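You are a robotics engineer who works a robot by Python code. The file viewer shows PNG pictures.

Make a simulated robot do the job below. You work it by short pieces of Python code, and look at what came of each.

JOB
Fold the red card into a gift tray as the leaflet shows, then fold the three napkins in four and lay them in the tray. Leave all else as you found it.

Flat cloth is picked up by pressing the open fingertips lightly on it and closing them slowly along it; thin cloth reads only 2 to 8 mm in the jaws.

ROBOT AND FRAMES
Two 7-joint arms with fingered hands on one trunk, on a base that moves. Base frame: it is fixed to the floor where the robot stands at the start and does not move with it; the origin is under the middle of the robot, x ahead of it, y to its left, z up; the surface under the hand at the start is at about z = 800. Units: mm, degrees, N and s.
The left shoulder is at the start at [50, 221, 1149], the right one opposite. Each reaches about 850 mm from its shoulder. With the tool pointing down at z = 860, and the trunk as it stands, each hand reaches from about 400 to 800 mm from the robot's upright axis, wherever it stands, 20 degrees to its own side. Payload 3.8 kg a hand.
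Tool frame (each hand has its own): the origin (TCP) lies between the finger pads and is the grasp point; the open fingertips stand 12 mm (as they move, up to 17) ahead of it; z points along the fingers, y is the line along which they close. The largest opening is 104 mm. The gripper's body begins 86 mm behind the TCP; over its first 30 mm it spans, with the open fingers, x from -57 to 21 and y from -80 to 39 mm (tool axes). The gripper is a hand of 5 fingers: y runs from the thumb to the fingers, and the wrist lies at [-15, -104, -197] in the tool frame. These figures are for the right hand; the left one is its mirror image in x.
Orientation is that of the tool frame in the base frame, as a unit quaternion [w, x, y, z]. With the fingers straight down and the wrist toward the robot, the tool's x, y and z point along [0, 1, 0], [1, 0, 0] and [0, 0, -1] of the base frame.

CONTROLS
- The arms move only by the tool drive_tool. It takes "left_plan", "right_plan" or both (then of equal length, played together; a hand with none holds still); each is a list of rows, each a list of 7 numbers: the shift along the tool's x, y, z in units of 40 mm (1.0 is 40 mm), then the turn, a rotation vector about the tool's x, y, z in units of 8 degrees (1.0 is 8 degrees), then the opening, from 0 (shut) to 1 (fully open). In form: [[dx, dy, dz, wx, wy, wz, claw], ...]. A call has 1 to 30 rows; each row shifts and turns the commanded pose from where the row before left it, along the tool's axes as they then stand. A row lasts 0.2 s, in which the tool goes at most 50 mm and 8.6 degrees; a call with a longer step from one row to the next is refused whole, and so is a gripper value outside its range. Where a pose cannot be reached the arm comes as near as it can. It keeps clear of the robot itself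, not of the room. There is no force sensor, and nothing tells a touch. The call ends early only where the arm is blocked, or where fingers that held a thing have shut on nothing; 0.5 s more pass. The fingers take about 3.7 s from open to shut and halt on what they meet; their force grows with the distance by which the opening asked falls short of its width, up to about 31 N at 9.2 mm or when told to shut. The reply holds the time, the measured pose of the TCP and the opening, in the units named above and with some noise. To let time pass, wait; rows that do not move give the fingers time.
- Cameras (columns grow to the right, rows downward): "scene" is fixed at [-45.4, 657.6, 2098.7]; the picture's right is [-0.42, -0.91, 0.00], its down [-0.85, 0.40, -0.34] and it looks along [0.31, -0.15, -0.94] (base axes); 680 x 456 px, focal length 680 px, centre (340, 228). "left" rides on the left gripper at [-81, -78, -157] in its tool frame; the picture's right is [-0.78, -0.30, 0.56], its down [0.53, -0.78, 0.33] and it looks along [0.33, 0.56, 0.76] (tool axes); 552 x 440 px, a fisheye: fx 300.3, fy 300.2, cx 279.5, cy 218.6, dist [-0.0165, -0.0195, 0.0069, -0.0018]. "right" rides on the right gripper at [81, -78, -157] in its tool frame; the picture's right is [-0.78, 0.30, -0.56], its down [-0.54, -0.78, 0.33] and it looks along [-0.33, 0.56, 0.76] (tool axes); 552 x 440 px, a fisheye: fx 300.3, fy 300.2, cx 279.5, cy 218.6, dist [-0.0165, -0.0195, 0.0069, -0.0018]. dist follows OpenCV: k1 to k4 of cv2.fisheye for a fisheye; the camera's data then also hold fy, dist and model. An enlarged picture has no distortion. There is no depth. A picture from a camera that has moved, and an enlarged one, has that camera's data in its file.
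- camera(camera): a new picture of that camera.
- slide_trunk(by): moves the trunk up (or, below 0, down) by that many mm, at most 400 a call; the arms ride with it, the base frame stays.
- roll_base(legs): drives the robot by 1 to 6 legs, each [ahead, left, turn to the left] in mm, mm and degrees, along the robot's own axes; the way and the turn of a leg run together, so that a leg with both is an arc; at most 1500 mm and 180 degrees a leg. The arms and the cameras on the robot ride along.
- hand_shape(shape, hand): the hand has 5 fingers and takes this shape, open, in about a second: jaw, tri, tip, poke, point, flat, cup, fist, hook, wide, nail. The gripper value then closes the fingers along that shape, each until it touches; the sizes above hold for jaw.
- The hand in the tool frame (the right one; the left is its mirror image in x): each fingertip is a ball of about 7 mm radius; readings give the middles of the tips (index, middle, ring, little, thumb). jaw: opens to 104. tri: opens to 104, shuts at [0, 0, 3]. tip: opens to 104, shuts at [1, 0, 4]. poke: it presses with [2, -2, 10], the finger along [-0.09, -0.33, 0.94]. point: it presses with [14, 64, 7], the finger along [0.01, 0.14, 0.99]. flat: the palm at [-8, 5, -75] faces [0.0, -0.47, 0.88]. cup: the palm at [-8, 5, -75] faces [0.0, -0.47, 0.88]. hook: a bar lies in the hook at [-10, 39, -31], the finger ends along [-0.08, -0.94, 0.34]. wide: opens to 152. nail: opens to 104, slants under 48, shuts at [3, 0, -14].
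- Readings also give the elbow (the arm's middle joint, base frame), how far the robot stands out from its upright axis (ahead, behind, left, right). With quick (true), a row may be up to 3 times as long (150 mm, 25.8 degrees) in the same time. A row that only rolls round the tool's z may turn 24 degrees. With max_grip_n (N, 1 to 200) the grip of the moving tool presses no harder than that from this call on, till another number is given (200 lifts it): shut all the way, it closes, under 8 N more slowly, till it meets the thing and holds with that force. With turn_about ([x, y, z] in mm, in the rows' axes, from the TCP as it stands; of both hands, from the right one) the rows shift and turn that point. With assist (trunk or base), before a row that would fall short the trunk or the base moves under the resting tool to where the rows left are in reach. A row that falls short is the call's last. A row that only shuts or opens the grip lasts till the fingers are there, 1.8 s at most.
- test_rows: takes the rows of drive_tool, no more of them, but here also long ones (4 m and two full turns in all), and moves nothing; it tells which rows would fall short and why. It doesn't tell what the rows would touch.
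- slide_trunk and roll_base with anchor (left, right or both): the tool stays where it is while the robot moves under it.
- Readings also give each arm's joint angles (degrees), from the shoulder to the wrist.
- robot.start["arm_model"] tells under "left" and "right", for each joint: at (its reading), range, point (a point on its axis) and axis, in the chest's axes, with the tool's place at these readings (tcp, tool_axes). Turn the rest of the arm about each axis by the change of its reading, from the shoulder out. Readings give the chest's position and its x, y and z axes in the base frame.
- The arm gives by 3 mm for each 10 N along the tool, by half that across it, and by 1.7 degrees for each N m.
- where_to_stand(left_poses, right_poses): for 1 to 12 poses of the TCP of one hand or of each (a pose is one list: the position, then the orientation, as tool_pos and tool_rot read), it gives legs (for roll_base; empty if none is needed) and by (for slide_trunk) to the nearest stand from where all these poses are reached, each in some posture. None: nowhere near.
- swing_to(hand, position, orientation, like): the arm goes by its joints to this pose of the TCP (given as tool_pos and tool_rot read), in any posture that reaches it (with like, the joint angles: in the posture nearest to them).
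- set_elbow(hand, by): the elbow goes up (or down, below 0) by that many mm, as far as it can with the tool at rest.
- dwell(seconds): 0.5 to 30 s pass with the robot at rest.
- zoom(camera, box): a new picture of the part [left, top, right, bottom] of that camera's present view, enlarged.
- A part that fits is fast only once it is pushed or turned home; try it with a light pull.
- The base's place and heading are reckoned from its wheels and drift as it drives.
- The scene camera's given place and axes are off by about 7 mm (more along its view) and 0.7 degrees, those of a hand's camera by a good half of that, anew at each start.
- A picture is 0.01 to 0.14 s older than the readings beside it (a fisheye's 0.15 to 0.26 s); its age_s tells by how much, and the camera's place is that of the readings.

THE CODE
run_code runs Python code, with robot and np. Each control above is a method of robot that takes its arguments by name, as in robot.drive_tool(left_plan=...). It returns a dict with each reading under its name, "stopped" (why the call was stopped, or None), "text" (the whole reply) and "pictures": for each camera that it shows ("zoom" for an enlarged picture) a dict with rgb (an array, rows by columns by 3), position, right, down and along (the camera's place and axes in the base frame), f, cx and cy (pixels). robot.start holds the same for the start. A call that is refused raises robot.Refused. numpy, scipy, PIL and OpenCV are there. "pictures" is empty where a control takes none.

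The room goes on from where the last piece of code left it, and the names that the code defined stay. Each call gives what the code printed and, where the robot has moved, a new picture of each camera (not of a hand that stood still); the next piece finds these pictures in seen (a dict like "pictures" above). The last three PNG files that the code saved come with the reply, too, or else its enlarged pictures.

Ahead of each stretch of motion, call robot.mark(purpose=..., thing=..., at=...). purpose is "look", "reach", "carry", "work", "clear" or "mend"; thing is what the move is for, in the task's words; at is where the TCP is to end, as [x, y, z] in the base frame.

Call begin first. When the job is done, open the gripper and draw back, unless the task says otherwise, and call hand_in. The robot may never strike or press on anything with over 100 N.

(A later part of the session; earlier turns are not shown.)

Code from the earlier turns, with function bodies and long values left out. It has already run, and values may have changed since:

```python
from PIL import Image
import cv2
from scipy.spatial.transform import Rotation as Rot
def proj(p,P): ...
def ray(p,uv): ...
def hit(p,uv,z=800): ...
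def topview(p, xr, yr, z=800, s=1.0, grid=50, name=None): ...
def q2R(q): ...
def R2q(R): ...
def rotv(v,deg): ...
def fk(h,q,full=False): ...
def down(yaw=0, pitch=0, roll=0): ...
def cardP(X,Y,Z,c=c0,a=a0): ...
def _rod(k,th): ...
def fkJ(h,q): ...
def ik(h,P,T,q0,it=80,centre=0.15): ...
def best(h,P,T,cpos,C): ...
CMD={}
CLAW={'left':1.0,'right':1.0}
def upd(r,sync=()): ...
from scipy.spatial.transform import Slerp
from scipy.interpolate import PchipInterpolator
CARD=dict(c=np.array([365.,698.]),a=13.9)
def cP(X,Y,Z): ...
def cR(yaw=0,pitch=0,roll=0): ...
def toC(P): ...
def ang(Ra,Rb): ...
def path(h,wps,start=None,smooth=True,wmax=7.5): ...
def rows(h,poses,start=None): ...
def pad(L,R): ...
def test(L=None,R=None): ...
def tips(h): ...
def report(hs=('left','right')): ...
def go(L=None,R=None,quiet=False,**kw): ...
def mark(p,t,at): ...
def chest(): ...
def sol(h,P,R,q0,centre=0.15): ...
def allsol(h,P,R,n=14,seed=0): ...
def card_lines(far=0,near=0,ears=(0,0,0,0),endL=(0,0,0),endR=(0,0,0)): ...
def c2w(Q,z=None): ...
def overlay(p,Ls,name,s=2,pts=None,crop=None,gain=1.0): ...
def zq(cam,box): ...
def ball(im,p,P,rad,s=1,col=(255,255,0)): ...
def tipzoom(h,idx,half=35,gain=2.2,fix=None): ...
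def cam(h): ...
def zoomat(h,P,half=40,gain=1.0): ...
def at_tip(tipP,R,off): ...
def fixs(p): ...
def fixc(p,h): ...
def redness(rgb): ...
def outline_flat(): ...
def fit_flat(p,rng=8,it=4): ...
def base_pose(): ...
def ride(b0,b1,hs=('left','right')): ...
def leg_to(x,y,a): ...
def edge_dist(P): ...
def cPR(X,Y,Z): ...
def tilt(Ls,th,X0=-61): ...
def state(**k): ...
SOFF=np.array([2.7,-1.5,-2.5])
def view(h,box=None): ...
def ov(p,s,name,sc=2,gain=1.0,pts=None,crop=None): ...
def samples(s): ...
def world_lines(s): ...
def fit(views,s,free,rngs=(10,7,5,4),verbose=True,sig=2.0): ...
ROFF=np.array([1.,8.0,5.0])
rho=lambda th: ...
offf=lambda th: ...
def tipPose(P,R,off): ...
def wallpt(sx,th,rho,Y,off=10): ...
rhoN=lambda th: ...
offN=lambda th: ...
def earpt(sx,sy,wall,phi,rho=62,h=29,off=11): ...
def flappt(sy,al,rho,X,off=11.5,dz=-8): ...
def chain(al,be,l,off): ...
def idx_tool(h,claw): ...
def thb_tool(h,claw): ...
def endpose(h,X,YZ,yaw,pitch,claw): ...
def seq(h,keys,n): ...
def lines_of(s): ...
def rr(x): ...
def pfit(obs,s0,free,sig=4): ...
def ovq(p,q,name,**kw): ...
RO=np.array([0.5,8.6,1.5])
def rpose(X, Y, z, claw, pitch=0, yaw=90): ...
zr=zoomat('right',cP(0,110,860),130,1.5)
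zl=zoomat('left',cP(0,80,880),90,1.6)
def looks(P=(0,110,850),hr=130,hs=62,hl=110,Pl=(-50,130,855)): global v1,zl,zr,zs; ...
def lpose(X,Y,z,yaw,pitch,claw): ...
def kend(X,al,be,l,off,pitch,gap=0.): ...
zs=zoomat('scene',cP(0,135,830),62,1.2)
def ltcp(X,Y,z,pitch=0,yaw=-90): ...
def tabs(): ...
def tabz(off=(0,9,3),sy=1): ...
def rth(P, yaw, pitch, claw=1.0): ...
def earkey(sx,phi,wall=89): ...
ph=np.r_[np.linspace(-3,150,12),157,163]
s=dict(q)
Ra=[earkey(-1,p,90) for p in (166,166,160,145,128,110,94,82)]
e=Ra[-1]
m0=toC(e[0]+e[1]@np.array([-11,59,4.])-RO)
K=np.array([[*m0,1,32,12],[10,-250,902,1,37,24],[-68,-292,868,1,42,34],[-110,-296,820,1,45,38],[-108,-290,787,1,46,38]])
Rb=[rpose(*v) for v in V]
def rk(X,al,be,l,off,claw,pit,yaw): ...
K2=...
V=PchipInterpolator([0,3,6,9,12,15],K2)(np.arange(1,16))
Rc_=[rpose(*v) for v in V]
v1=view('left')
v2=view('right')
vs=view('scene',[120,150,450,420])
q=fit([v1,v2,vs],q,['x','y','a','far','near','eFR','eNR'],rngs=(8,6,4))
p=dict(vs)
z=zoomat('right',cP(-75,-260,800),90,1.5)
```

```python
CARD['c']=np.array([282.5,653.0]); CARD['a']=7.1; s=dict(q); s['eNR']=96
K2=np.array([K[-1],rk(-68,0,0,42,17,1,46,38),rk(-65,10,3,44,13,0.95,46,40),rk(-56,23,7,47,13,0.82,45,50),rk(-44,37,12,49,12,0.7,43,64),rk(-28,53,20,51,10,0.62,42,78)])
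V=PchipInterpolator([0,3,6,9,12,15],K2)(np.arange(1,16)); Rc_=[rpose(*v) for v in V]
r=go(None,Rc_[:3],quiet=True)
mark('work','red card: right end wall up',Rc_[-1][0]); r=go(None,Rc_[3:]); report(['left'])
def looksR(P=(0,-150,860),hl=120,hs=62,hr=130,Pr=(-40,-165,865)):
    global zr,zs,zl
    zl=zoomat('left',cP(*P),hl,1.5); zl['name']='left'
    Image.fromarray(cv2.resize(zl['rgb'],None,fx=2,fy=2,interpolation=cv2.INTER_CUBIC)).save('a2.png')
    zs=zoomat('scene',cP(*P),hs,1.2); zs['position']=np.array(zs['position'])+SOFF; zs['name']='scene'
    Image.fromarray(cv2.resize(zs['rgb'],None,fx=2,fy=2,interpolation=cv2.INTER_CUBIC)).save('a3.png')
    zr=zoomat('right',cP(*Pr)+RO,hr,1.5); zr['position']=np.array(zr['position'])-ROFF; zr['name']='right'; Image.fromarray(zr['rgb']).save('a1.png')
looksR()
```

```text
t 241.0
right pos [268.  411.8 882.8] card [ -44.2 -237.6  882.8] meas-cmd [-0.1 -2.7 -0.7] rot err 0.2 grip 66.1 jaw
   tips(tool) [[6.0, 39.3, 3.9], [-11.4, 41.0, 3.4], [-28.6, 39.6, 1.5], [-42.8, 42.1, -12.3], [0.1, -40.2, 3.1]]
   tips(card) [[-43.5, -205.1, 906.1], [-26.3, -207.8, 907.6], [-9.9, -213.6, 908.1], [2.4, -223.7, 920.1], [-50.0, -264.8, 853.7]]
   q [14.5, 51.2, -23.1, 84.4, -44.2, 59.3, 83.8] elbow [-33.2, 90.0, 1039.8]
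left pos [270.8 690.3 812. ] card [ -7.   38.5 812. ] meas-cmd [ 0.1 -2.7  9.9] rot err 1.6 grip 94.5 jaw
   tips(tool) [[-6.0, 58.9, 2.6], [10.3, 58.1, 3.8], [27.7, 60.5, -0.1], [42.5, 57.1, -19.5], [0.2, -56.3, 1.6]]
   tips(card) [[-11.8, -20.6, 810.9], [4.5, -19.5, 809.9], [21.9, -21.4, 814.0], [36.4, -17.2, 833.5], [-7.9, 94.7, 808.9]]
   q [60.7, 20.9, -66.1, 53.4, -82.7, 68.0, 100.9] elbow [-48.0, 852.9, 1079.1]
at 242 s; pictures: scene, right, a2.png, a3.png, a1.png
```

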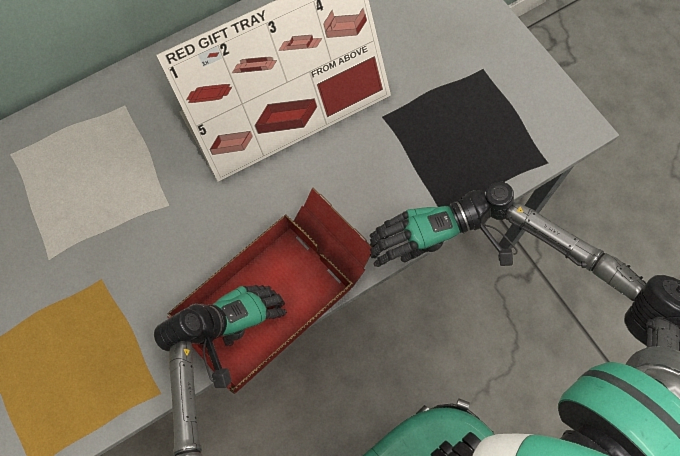

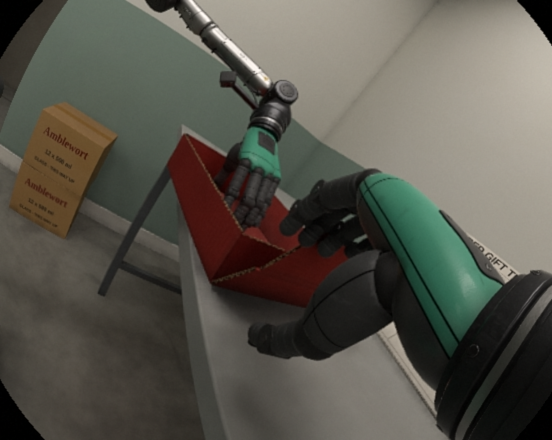

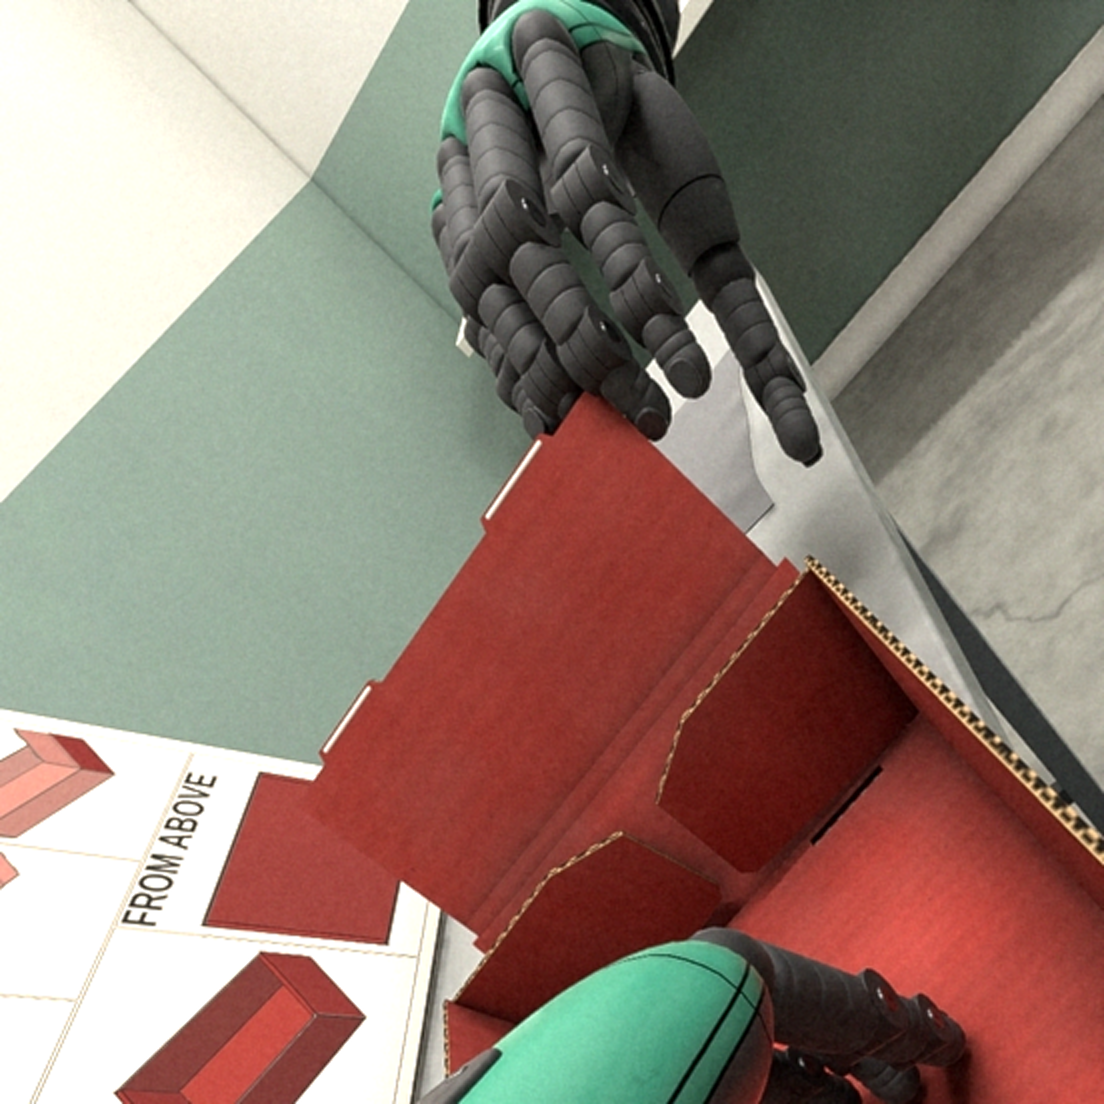

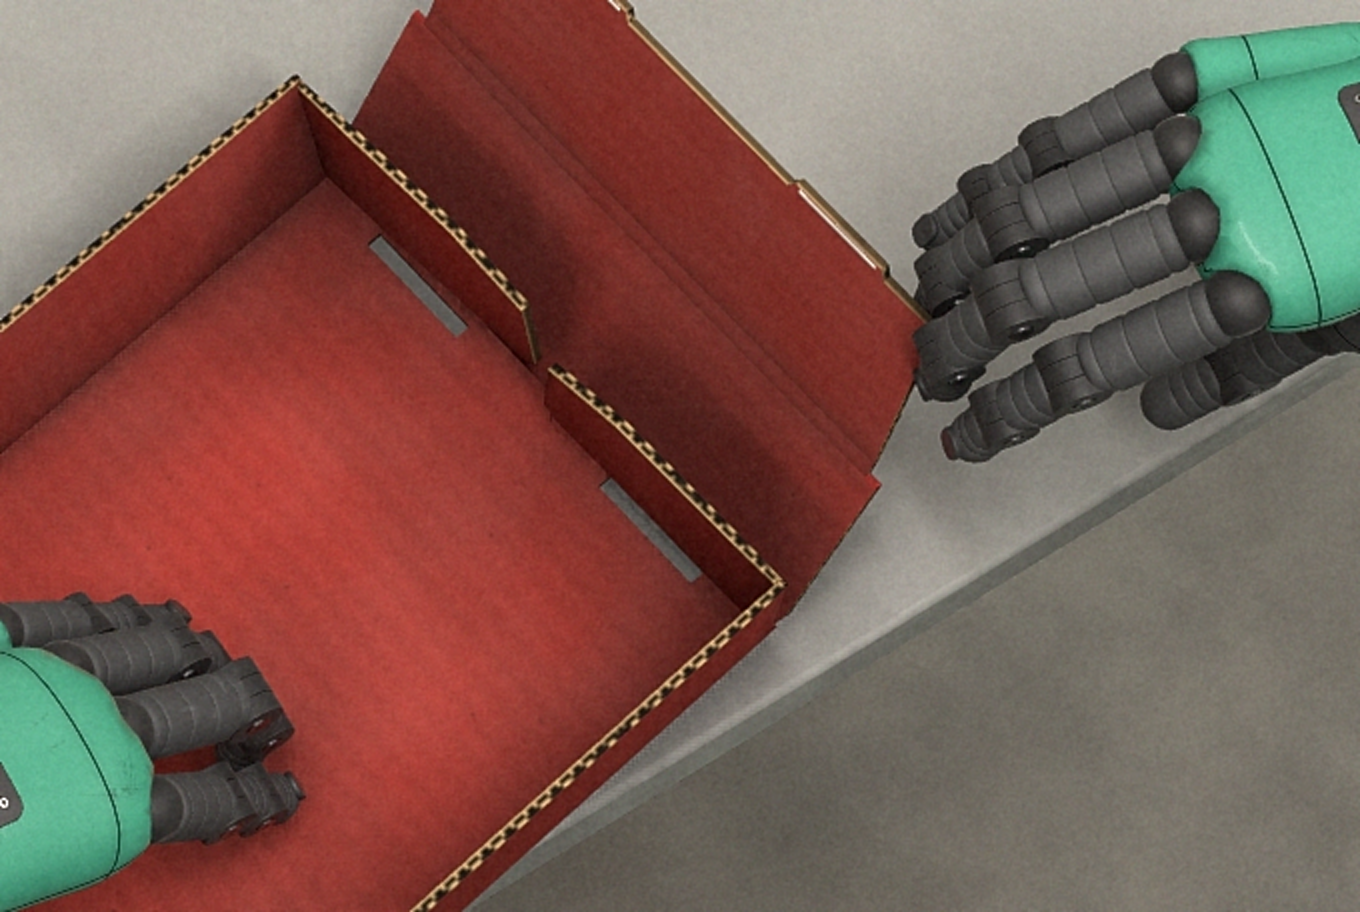

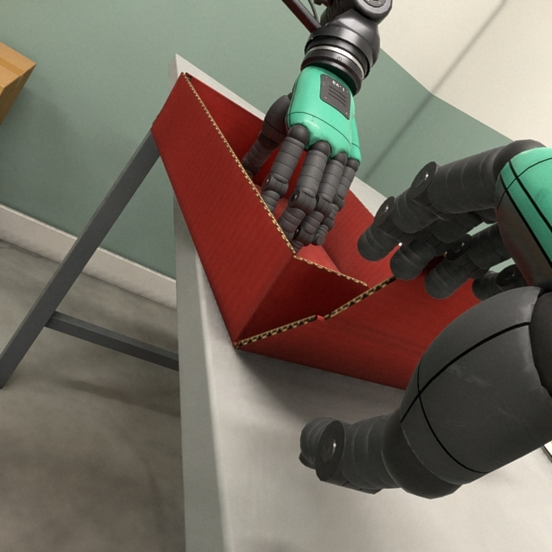

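```python
obs=[(zl,(14,10),(585,392),2),(zl,(14,1),(305,802),2),(zl,(13,2),(787,558),2),(zl,(13,1),(474,944),2),(zl,(8,2),(810,559),2),(zl,(5,2),(447,1003),2),(zl,(10,2),(660,803),2),(zl,(7,2),(622,833),2),
 (zs,(5,2),(296,79),2),(zs,(8,2),(781,583),2),(zs,(13,1),(419,11),2),(zs,(13,2),(880,485),2),(zs,(2,1),(382,236),2),(zs,(2,3),(456,337),2),(zs,(4,2),(613,479),2),(zs,(4,0),(690,582),2),
 (zr,(13,3),(236,346),1),(zr,(13,2),(322,317),1),(zr,(8,2),(295,256),1),(zr,(8,1),(183,74),1)]
q=dict(s); q.update(a=20,x=292,R0=48,Rb=15)
s14=pfit(obs,q,['x','y','a','far','near','eFR','eNR','R0','Rb','dz'])
s=dict(s14); CARD['c']=np.array([s['x'],s['y']]); CARD['a']=s['a']
W=world_lines(s)
for k in (13,14): print(toC(W[k]).tolist())
RO=ROFF+s['o']['right']; print(RO, toC(tips('right')-RO).tolist(), toC(tips('left')).tolist())
ovq(zr,s,'a1.png',pts=tips('right')-RO)
```

```text
{'x': 299.7, 'y': 658.6, 'a': 18.5, 'far': 85.9, 'near': 86.7, 'eFR': 84.0, 'eNR': 89.2, 'R0': 56.2, 'Rb': 9.0, 'dz': -0.7} [4.4 1.7 0.5 5.2 2.5 0.2]
[[3.9, -0.4], [-0.3, -0.0], [-1.7, 0.5], [-0.9, -0.5], [-0.3, 0.9], [-0.4, 0.7], [2.1, -0.4], [0.5, -0.2], [0.8, -0.8], [0.2, 0.6], [0.8, -0.0], [-0.5, -0.1], [-1.0, -0.6], [0.5, 0.5], [-1.2, -0.4], [0.2, 1.2], [0.4, -0.0], [-0.1, 0.1], [0.4, -0.2], [-1.1, 0.0]]
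[[89.5, -148.3, 799.3], [89.5, -184.2, 852.9], [-89.5, -184.2, 852.9], [-89.5, -148.3, 799.3]]
[[86.0, -187.1, 858.2], [82.8, -212.4, 912.9], [63.0, -212.4, 912.9], [62.0, -213.6, 915.6], [31.0, -213.6, 915.6], [30.0, -212.4, 912.9], [-30.0, -212.4, 912.9], [-31.0, -213.6, 915.6], [-62.0, -213.6, 915.6], [-63.0, -212.4, 912.9], [-82.8, -212.4, 912.9], [-86.0, -187.1, 858.2], [86.0, -187.1, 858.2]]
[5.3574984  9.65893326 5.52699544] [[-109.4, -199.8, 900.6], [-93.0, -205.9, 902.1], [-78.1, -214.8, 902.6], [-68.0, -227.1, 914.5], [-127.6, -257.0, 848.1]] [[-33.7, -17.7, 810.9], [-17.5, -19.9, 809.9], [-0.8, -25.2, 814.0], [14.3, -23.9, 833.5], [-7.1, 94.5, 808.9]]
at 242 s; pictures: a1.png
```

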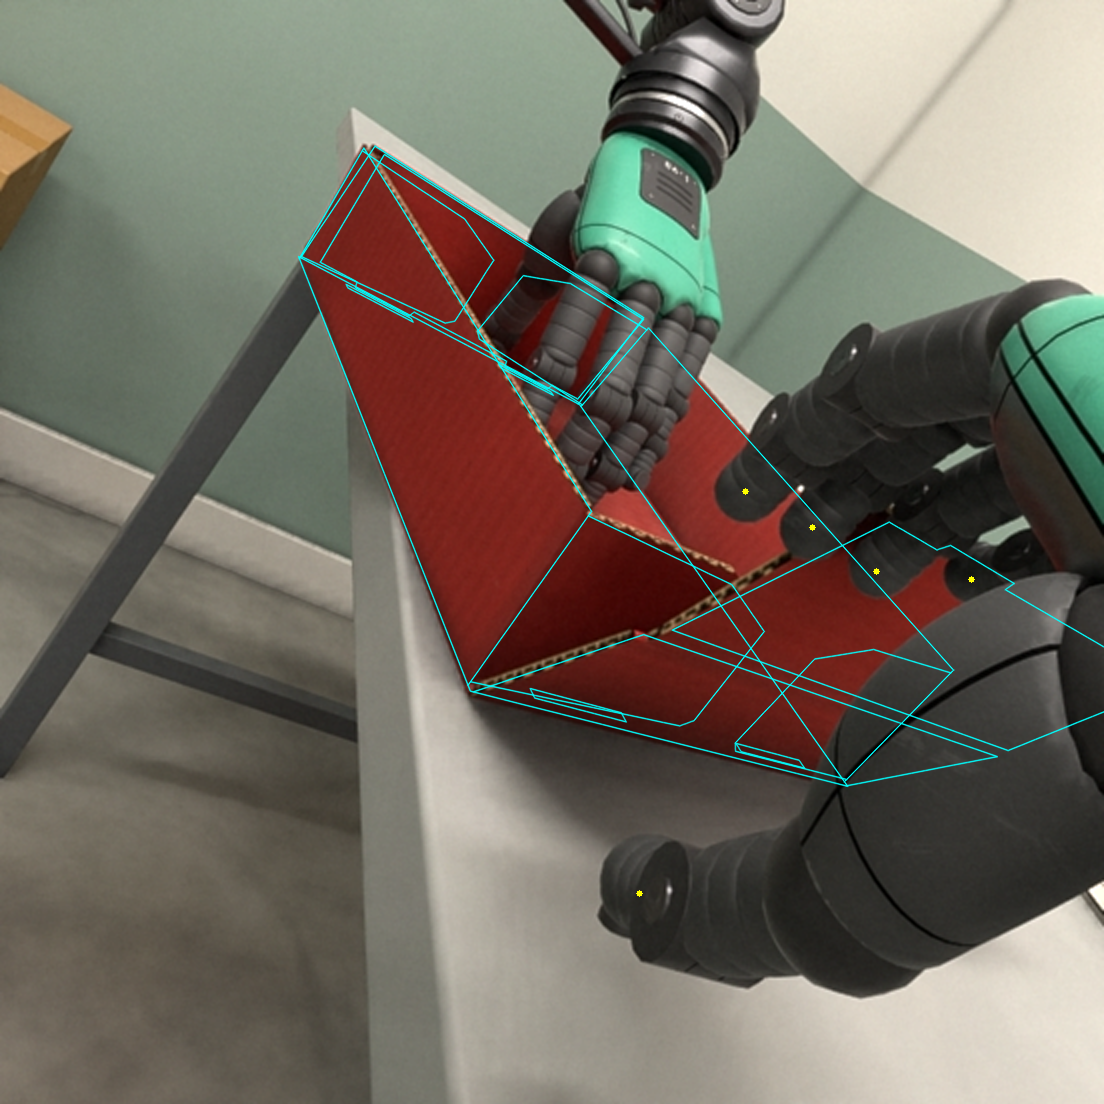

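```python
ZF=800.8
def rring(X,Y,z,claw,pitch,yaw):
    R=cR(yaw,pitch); return (at_tip(cP(X,Y,z)+RO-RFREE,R,np.array([-28,claw*52+7.5,1.])),R,claw)
RFREE=np.array([-0.1,-1.2,0.2])
Pc,Rc=CMD['right']; g0=toC(Pc+RFREE+Rc@np.array([-28,0.62*52+7.5,1.])-RO); print(g0)
K=np.array([[*g0,0.62,42,66.6],[g0[0]+3,g0[1],g0[2],0.62,42,100],rk(-52,64,15,52,7.5,0.62,42,100),rk(-26,78,28,52,8,0.62,42,96),rk(-10,89,45,52,8.5,0.62,41,92),rk(-8,90,70,51,9,0.6,36,90),rk(-8,90,96,50,9,0.55,27,90)])
V=PchipInterpolator([0,5,8,11,14,18,22],K)(np.arange(1,23)); Rr=[rring(*v) for v in V]
for p in Rr[1::3]+Rr[-1:]: 
    T=[toC(p[0]+p[1]@np.array(o)-RO) for o in ([6,p[2]*52+7,3],[-28,p[2]*52+8,0],[0,-p[2]*52-8,2],[-15,-104,-197])]; print([np.round(t).astype(int).tolist() for t in T])
test(None,Rr)
```

```text
[ -78.3 -213.5  904. ]
[[-111, -209, 902], [-77, -213, 905], [-109, -269, 850], [-106, -450, 955]]
[[-108, -217, 902], [-75, -213, 905], [-92, -275, 850], [-46, -450, 955]]
[[-85, -200, 911], [-52, -195, 914], [-69, -258, 859], [-23, -433, 964]]
[[-59, -156, 919], [-26, -154, 922], [-47, -215, 867], [-13, -393, 972]]
[[-44, -116, 911], [-10, -116, 914], [-35, -177, 860], [-14, -355, 968]]
[[-42, -101, 898], [-8, -102, 901], [-36, -163, 851], [-20, -336, 970]]
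[[-42, -94, 882], [-8, -94, 885], [-36, -158, 843], [-20, -319, 976]]
[[-42, -91, 870], [-8, -92, 873], [-36, -156, 838], [-20, -306, 984]]
test 22 rows: right hand would fall short: row 8, 9 (row 8: the arm is stretched; short by 7.0 mm and 0.0 degrees; another posture of the arm reaches the last pose; with assist the robot looks for a place from which the rows are in reach)
right fingertips at the last pose, as now bent (base frame): [[293.0, 571.0, 876.0], [309.0, 577.0, 876.0], [326.0, 581.0, 880.0], [341.0, 582.0, 892.0], [322.0, 506.0, 841.0]]
at 244 s; pictures: scene
```

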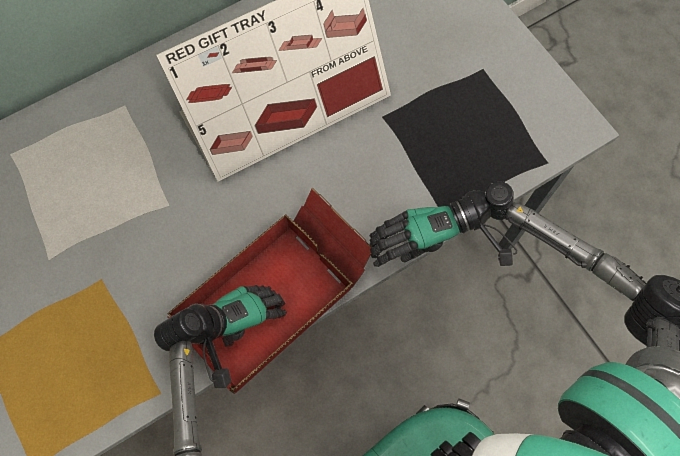

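```python
K=np.array([[*g0,0.62,42,66.6],[g0[0]+2,g0[1],g0[2],0.62,41,97],rk(-56,64,15,52,7.5,0.62,40,93),rk(-30,78,28,52,8,0.62,40,89),rk(-10,89,45,52,8.5,0.62,40,88),rk(-8,90,70,51,9,0.61,36,89),rk(-8,90,96,50,9,0.57,27,90)])
V=PchipInterpolator([0,5,8,11,14,18,22],K)(np.arange(1,23)); Rr=[rring(*v) for v in V]
rt=test(None,Rr)
print(type(rt), rt if not isinstance(rt,dict) else rt['text'][:200])
```

```text
test 22 rows: every row is in reach
right fingertips at the last pose, as now bent (base frame): [[293.0, 570.0, 875.0], [309.0, 576.0, 875.0], [326.0, 580.0, 879.0], [341.0, 581.0, 891.0], [321.0, 505.0, 840.0]]
<class 'dict'> every row is in reach
right fingertips at the last pose, as now bent (base frame): [[293.0, 570.0, 875.0], [309.0, 576.0, 875.0], [326.0, 580.0, 879.0], [341.0, 581.0, 891.0], [321.0, 505.0, 840.0]]
at 246 s; pictures: scene
```

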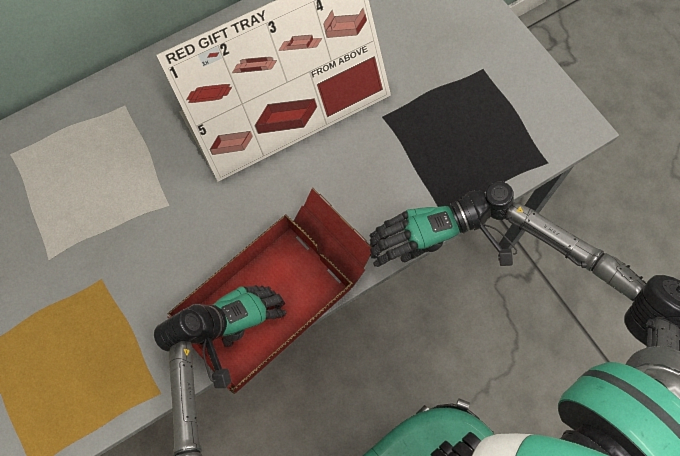

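```python
mark('work','red card: right end wall up',Rr[13][0]); r=go(None,Rr[:14]); report(['left'])
looksR(P=(0,-135,860),Pr=(-40,-140,865))
```

```text
Traceback (most recent call last):
  File "code120", line 1, in <module>
    mark('work','red card: right end wall up',Rr[13][0]); r=go(None,Rr[:14]); report(['left'])
                                                            ~~^^^^^^^^^^^^^^
  File "code12", line 52, in go
    r=robot.drive_tool(**a,**kw); upd(r)
Refused: row 1 steps farther than a row can; nothing moved
at 246 s; pictures: scene
```

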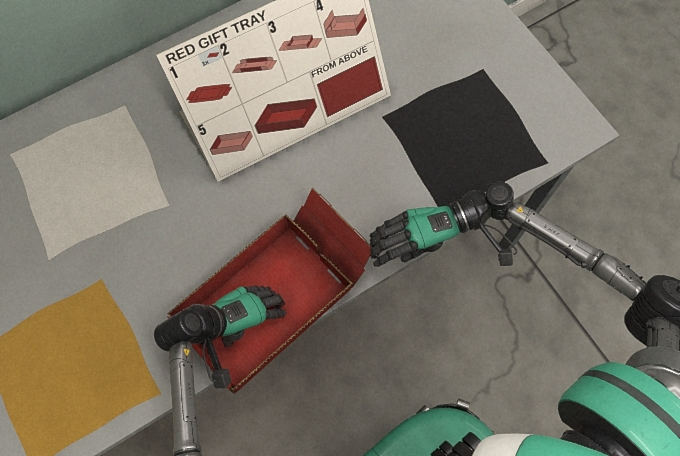

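```python
def fine(h,ps,dmax=46,wmax=8.0):
    out=[]; P0,R0=CMD[h]; c0=CLAW[h]
    for P,R,c in ps:
        n=int(max(1,np.ceil(np.linalg.norm(P-P0)/dmax),np.ceil(ang(R0,R)/wmax)))
        sl=Slerp([0,1],Rot.from_matrix(np.array([R0,R])))
        for t in np.arange(1,n+1)/n: out.append((P0+(P-P0)*t,sl(t).as_matrix(),c0+(c-c0)*t))
        P0,R0,c0=P,R,c
    return out
r=go(None,fine('right',Rr[:14])); report(['left'])
looksR(P=(0,-135,860),Pr=(-40,-140,865))
```

```text
t 252.1
right pos [314.5 515.7 894.5] card [ -31.3 -140.2  894.5] meas-cmd [-0.2 -1.8  0.8] rot err 0.5 grip 65.1 jaw
   tips(tool) [[5.9, 37.4, 4.2], [-10.9, 39.4, 4.3], [-27.8, 39.0, 0.1], [-42.8, 42.1, -12.3], [0.1, -40.2, 3.1]]
   tips(card) [[-36.3, -108.8, 915.5], [-19.5, -107.7, 916.7], [-2.7, -111.2, 919.7], [12.2, -117.3, 931.2], [-32.1, -168.9, 866.1]]
   q [50.2, 27.0, -40.0, 46.1, -56.2, 84.2, 81.1] elbow [83.1, 229.9, 1053.8]
left pos [269.5 691.5 812. ] card [-18.2  40.8 812. ] meas-cmd [-1.2 -1.5  9.9] rot err 1.5 grip 94.1 jaw
   tips(tool) [[-6.0, 58.9, 2.6], [11.2, 58.5, 3.9], [27.7, 60.5, -0.1], [42.5, 57.1, -19.5], [0.2, -56.3, 1.6]]
   tips(card) [[-34.9, -16.1, 810.8], [-17.9, -18.9, 809.6], [-2.1, -23.8, 813.8], [13.0, -22.6, 833.3], [-7.6, 96.0, 809.0]]
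   q [60.7, 20.9, -66.1, 53.4, -82.7, 68.3, 100.7] elbow [-48.0, 854.0, 1079.0]
at 253 s; pictures: scene, right, a2.png, a3.png, a1.png
```

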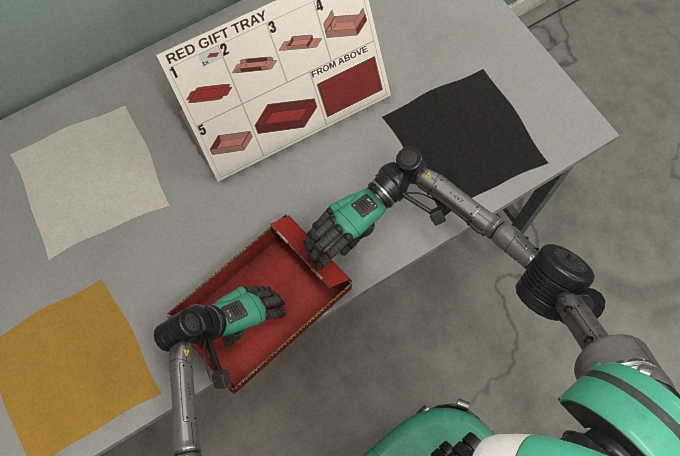

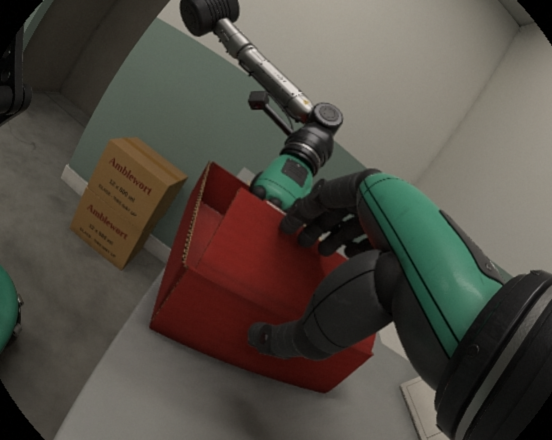

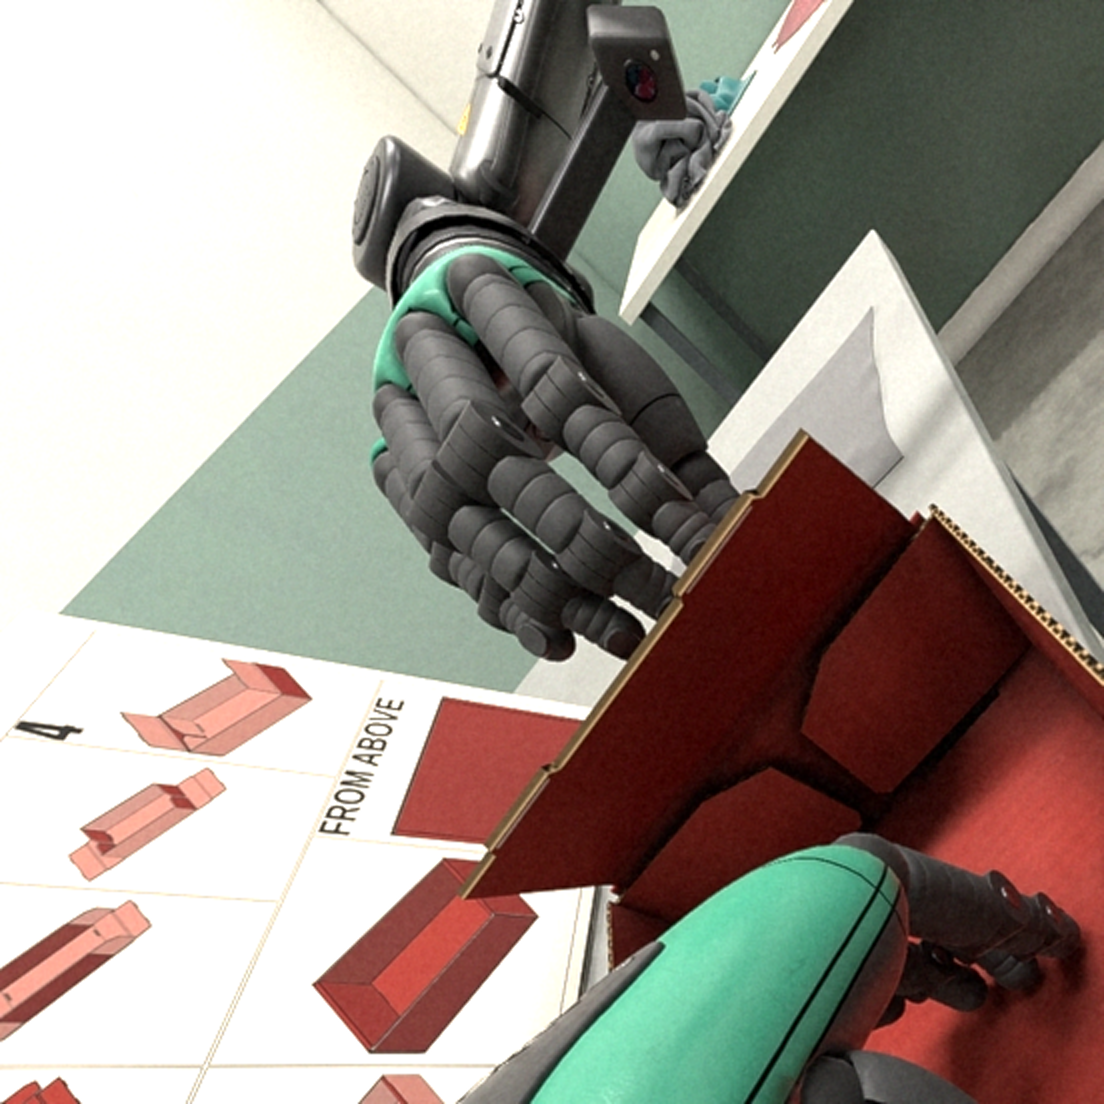

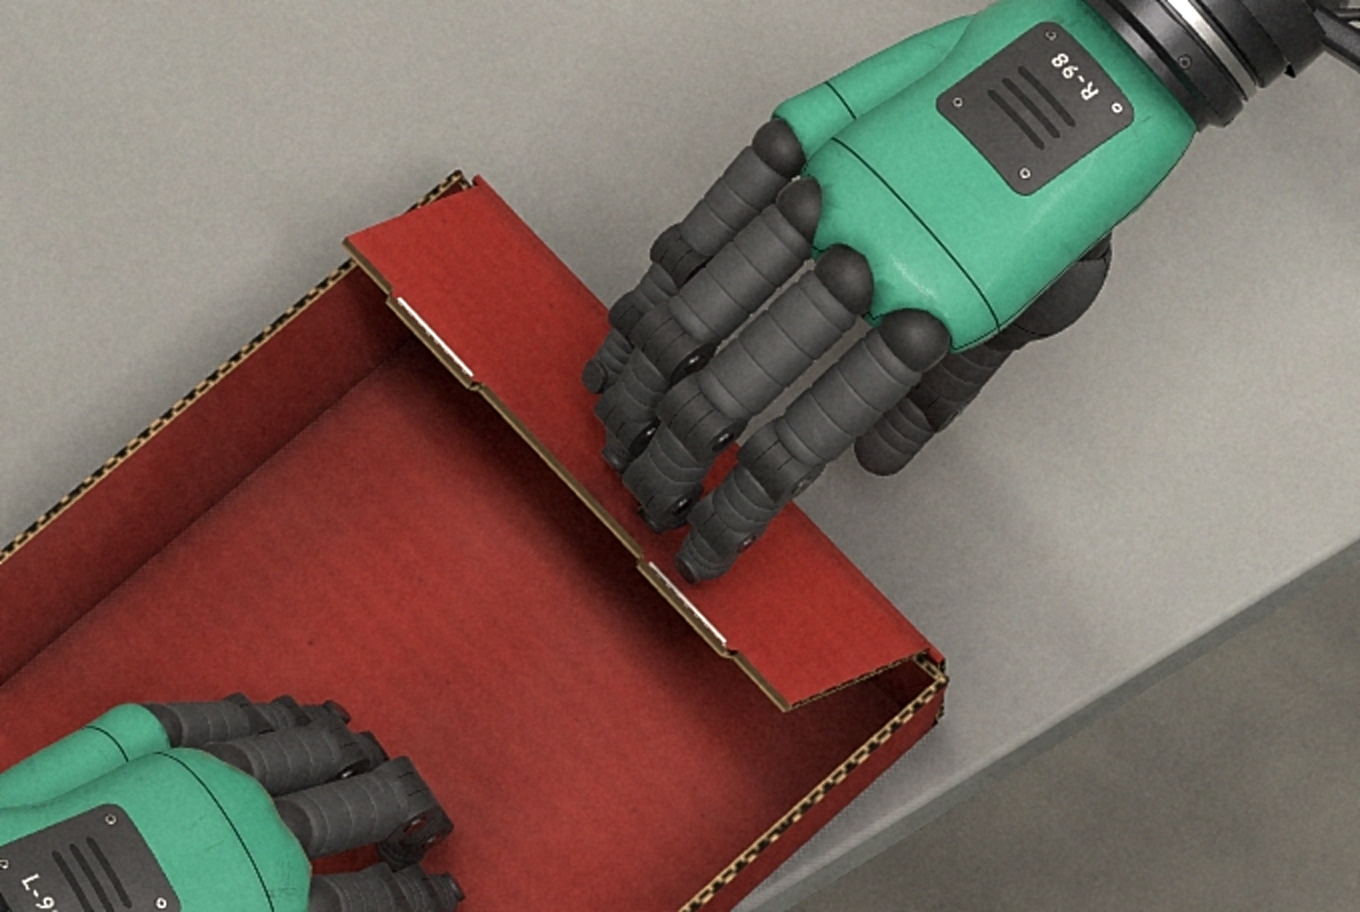

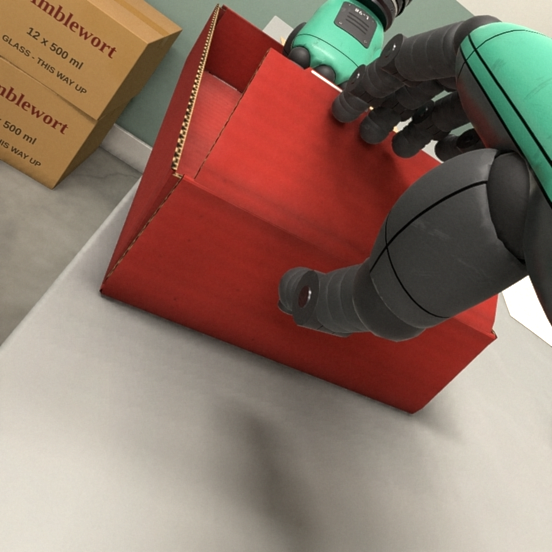

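```python
obs=[(zl,(14,10),(803,431),2),(zl,(14,1),(463,897),2),(zl,(13,2),(917,514),2),(zl,(8,2),(933,508),2),(zl,(5,2),(611,905),2),(zl,(10,2),(802,731),2),(zl,(7,2),(772,767),2),
 (zs,(5,2),(460,174),2),(zs,(8,2),(944,682),2),(zs,(13,1),(478,178),2),(zs,(13,2),(943,660),2),(zs,(14,1),(345,243),2),(zs,(14,10),(788,709),2),
 (zr,(13,3),(101,292),1),(zr,(13,0),(413,414),1),(zr,(13,2),(181,178),1),(zr,(13,1),(496,336),1),(zr,(14,10),(271,48),1),(zr,(8,1),(221,6),1)]
q=dict(s); q.update(R0=90,Rb=42)
s15=pfit(obs,q,['x','y','a','far','near','eFR','eNR','R0','Rb','dz'])
s=dict(s15); CARD['c']=np.array([s['x'],s['y']]); CARD['a']=s['a']
W=world_lines(s)
for k in (13,14): print(toC(W[k]).tolist())
RO=ROFF+s['o']['right']; print(RO, toC(tips('right')-RO).tolist())
```

```text
{'x': 300.7, 'y': 659.2, 'a': 18.6, 'far': 85.8, 'near': 87.1, 'eFR': 92.5, 'eNR': 91.5, 'R0': 90.4, 'Rb': 45.2, 'dz': -0.5} [0.9 0.8 0.6 3.1 1.8 1.4]
[[1.3, 0.6], [-1.0, -0.5], [-0.7, -0.7], [-0.4, 1.2], [-0.7, 0.6], [2.5, -0.5], [0.5, -0.1], [0.2, -0.3], [0.2, -0.2], [0.2, 0.1], [-1.0, 0.4], [0.5, -0.3], [-0.2, 0.4], [-0.2, -0.6], [0.1, 0.3], [2.9, -0.9], [-0.5, 0.9], [0.6, 1.1], [-1.9, -0.5]]
[[89.5, -148.3, 799.5], [89.5, -147.9, 864.0], [-89.5, -147.9, 864.0], [-89.5, -148.3, 799.5]]
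[[86.0, -145.5, 869.5], [82.8, -102.4, 911.7], [63.0, -102.4, 911.7], [62.0, -100.3, 913.8], [31.0, -100.3, 913.8], [30.0, -102.4, 911.7], [-30.0, -102.4, 911.7], [-31.0, -100.3, 913.8], [-62.0, -100.3, 913.8], [-63.0, -102.4, 911.7], [-82.8, -102.4, 911.7], [-86.0, -145.5, 869.5], [86.0, -145.5, 869.5]]
[1.92238032 8.83172777 5.55864867] [[-42.3, -116.8, 909.9], [-25.4, -115.7, 911.2], [-8.6, -119.2, 914.1], [6.2, -125.3, 925.6], [-38.2, -176.8, 860.6]]
at 253 s; pictures: none, as the robot has not moved
```

```python
ZF=801.0; RFREE=np.array([-0.2,-1.2,0.5])
def rend(X,Y,z,yaw,pitch,claw):
    P,R,c=endpose('right',X,(Y,z),yaw,pitch,claw); return (P+RO-RFREE,R,c)
def rtcp(X,Y,z,pitch=0,yaw=90): return cP(X,Y,z)+RO-RFREE, cR(yaw,pitch)
Pc,Rc=CMD['right']; I0=toC(Pc+RFREE+Rc@idx_tool('right',CLAW['right'])-RO); print(I0)
KR=np.array([[I0[0],-I0[1],I0[2],88,40,0.62],kend(-38,90,70,49,7.5,36,8),kend(-33,90,96,50,7,27,2),kend(-30,90,120,51,7,16,0),kend(-29,90,140,52,7,8,0),kend(-29,90,158,52,8,2,0)])
print(np.round(KR,2).tolist())
V=PchipInterpolator([0,4,8,12,15,19],KR)(np.arange(1,20)); Rr=[rend(*v) for v in V]
print(toC(Rr[-1][0]-RO+RFREE))
Rr+=path('right',[(*rtcp(-23,-142.5,818.5,4),0.1,5,4),(*rtcp(-23,-145,818,9),0.0,5,3),(None,None,0.0,5,2)],start=Rr[-1])
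test(None,Rr)
mark('work','red card: right inner wall down into its slots',Rr[-1][0]); r=go(None,fine('right',Rr)); report(['left'])
def tabsR():
    z=zoomat('left',cP(-47,-141,802),25,2.2); z2=zoomat('left',cP(47,-141,802),25,2.2)
    Image.fromarray(np.hstack([z['rgb'],z2['rgb']])).save('a2.png')
    zs=zoomat('scene',cP(0,-135,830),62,1.2); Image.fromarray(cv2.resize(zs['rgb'],None,fx=2,fy=2,interpolation=cv2.INTER_CUBIC)).save('a3.png')
tabsR()
```

```text
[ -41.7 -115.8  911. ]
[[-41.7, 115.8, 911.0, 88.0, 40.0, 0.62], [-38.0, 101.09, 893.13, 90.0, 36.0, 0.62], [-33.0, 93.01, 870.08, 90.0, 27.0, 0.58], [-30.0, 95.0, 847.81, 90.0, 16.0, 0.48], [-29.0, 103.4, 830.89, 90.0, 8.0, 0.38], [-29.0, 115.02, 820.02, 90.0, 2.0, 0.27]]
[ -23.2 -135.4  822.5]
test 28 rows: every row is in reach
right fingertips at the last pose, as now bent (base frame): [[309.0, 559.0, 825.0], [325.0, 564.0, 825.0], [341.0, 570.0, 829.0], [355.0, 575.0, 841.0], [339.0, 487.0, 814.0]]
t 261.4
right pos [326.3 526.4 826. ] card [ -18.  -134.1  826. ] meas-cmd [-0.9  1.9  2.9] rot err 0.2 grip 24.5 jaw
   tips(tool) [[5.8, 19.8, 4.3], [-11.2, 20.1, 3.8], [-27.0, 19.8, -0.2], [-41.4, 18.1, -11.8], [-0.2, -13.3, 1.3]]
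   tips(card) [[-23.9, -113.9, 824.8], [-6.9, -113.6, 825.4], [8.9, -114.4, 829.3], [23.3, -117.9, 840.5], [-17.8, -147.0, 822.7]]
   q [58.2, 24.5, -57.0, 48.7, -77.6, 73.4, 92.4] elbow [102.1, 252.0, 1076.1]
left pos [269.4 691.6 812. ] card [-19.3  40.7 812. ] meas-cmd [-1.3 -1.4  9.9] rot err 1.3 grip 94.5 jaw
   tips(tool) [[-6.0, 58.9, 2.6], [11.2, 58.5, 3.9], [27.7, 60.5, -0.1], [42.5, 57.1, -19.5], [-1.8, -55.5, 1.6]]
   tips(card) [[-36.0, -16.2, 810.6], [-19.0, -19.0, 809.4], [-3.2, -23.9, 813.6], [11.9, -22.8, 833.0], [-10.9, 95.5, 809.2]]
   q [60.8, 20.8, -66.3, 53.3, -82.9, 68.3, 100.9] elbow [-47.0, 853.0, 1079.1]
at 262 s; pictures: scene, right, a2.png, a3.png
```

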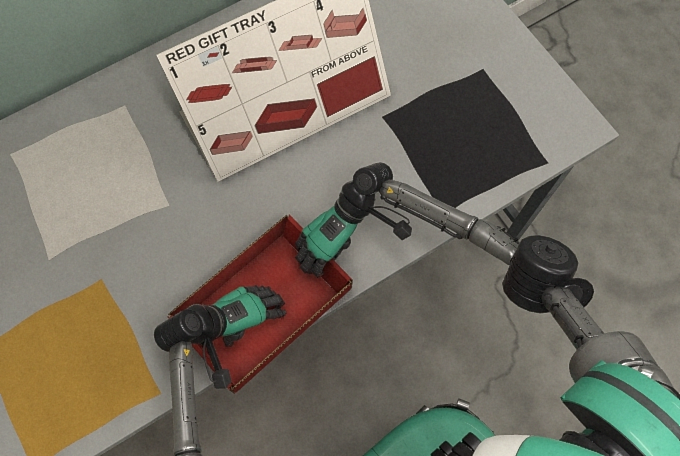

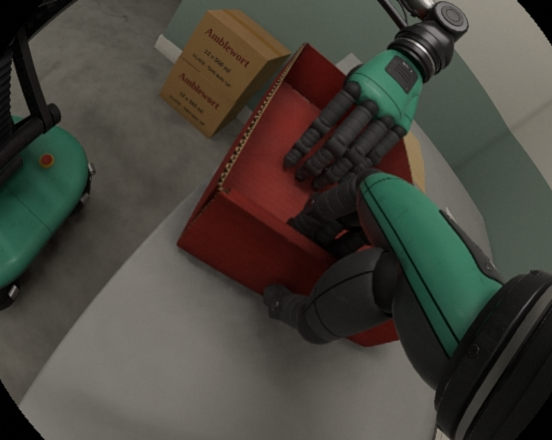

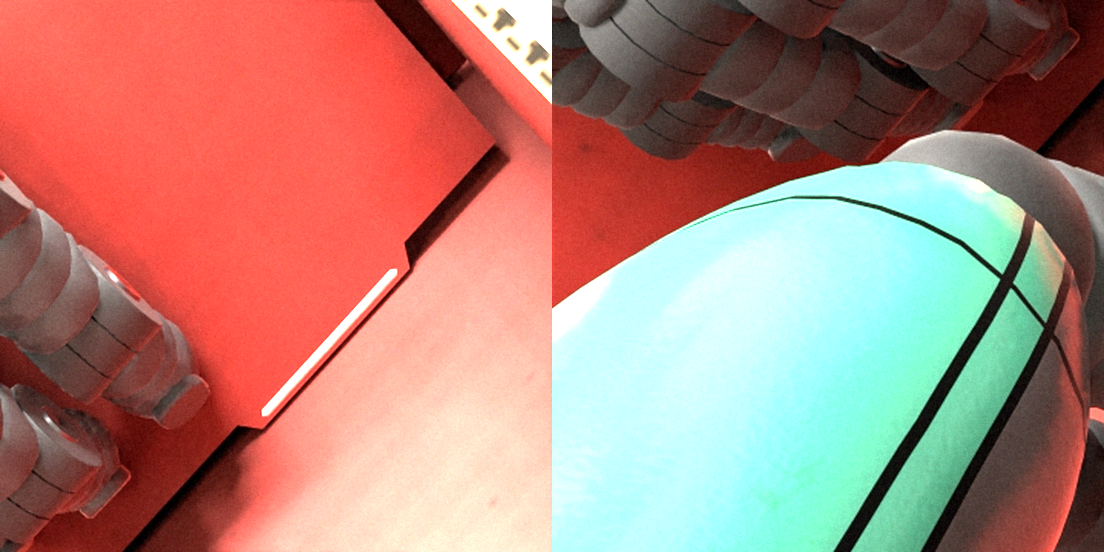

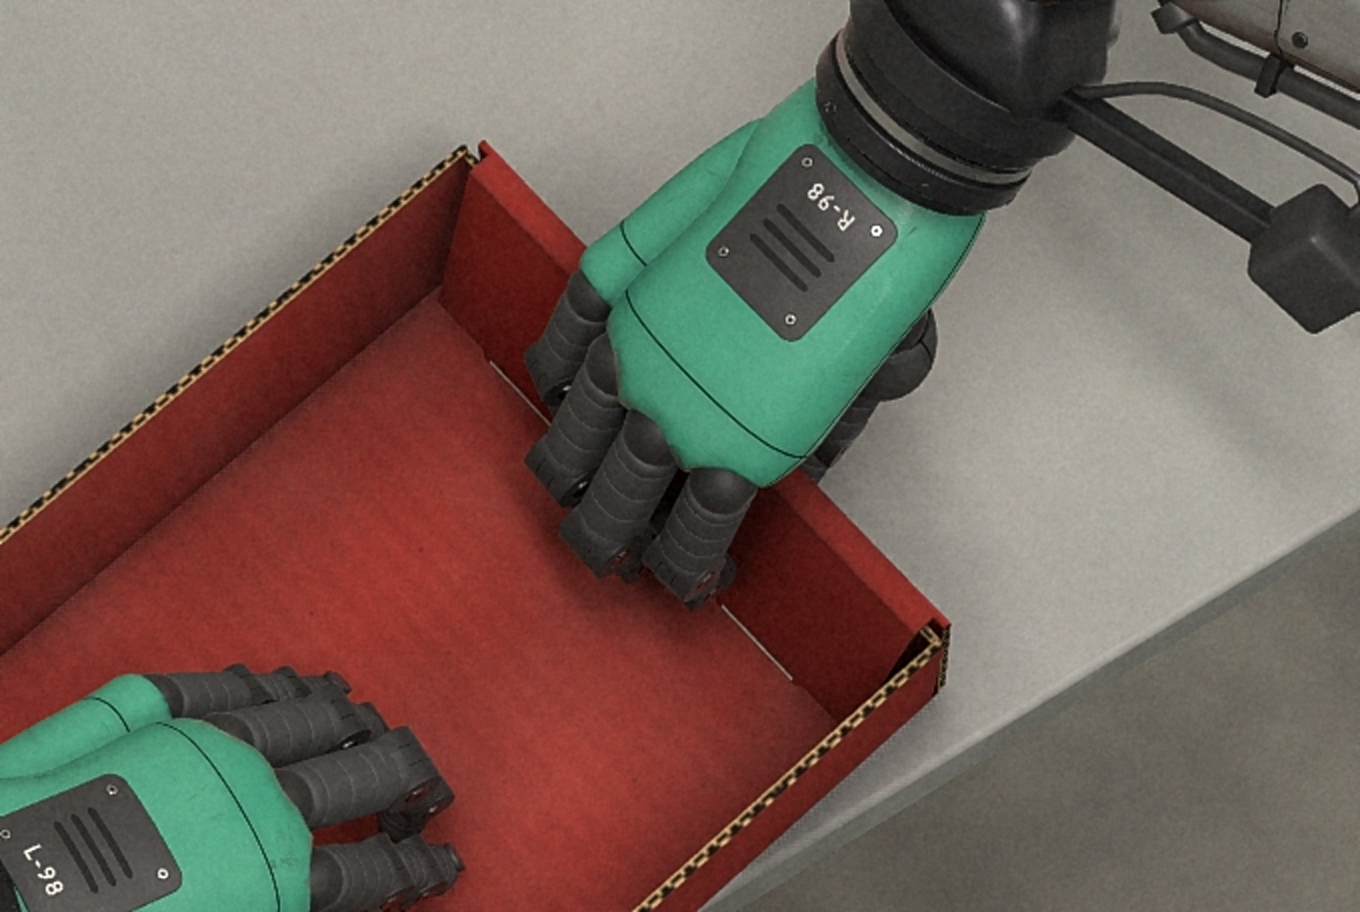

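```python
Rr=path('right',[(*rtcp(-23,-145.5,823.5,12),0.0,2.5),(None,None,0.0,5,2)])
r=go(None,Rr); tabsR()
```

```text
t 265.9
right pos [327.8 522.7 827.2] card [ -17.8 -138.   827.2] meas-cmd [ 0.4 -1.3 -1.4] rot err 0.4 grip 9.8 jaw
   tips(tool) [[6.7, 10.2, 3.0], [-11.4, 10.2, 2.3], [-26.9, 11.3, -1.3], [-40.8, 13.6, -12.9], [1.2, -8.2, 0.6]]
   tips(card) [[-24.5, -127.5, 826.3], [-6.4, -127.6, 827.0], [9.1, -127.2, 830.7], [23.0, -127.3, 842.5], [-19.0, -146.0, 825.0]]
   q [57.8, 24.5, -55.5, 47.1, -75.5, 74.5, 90.3] elbow [101.0, 252.0, 1073.8]
at 266 s; pictures: scene, right, a2.png, a3.png
```

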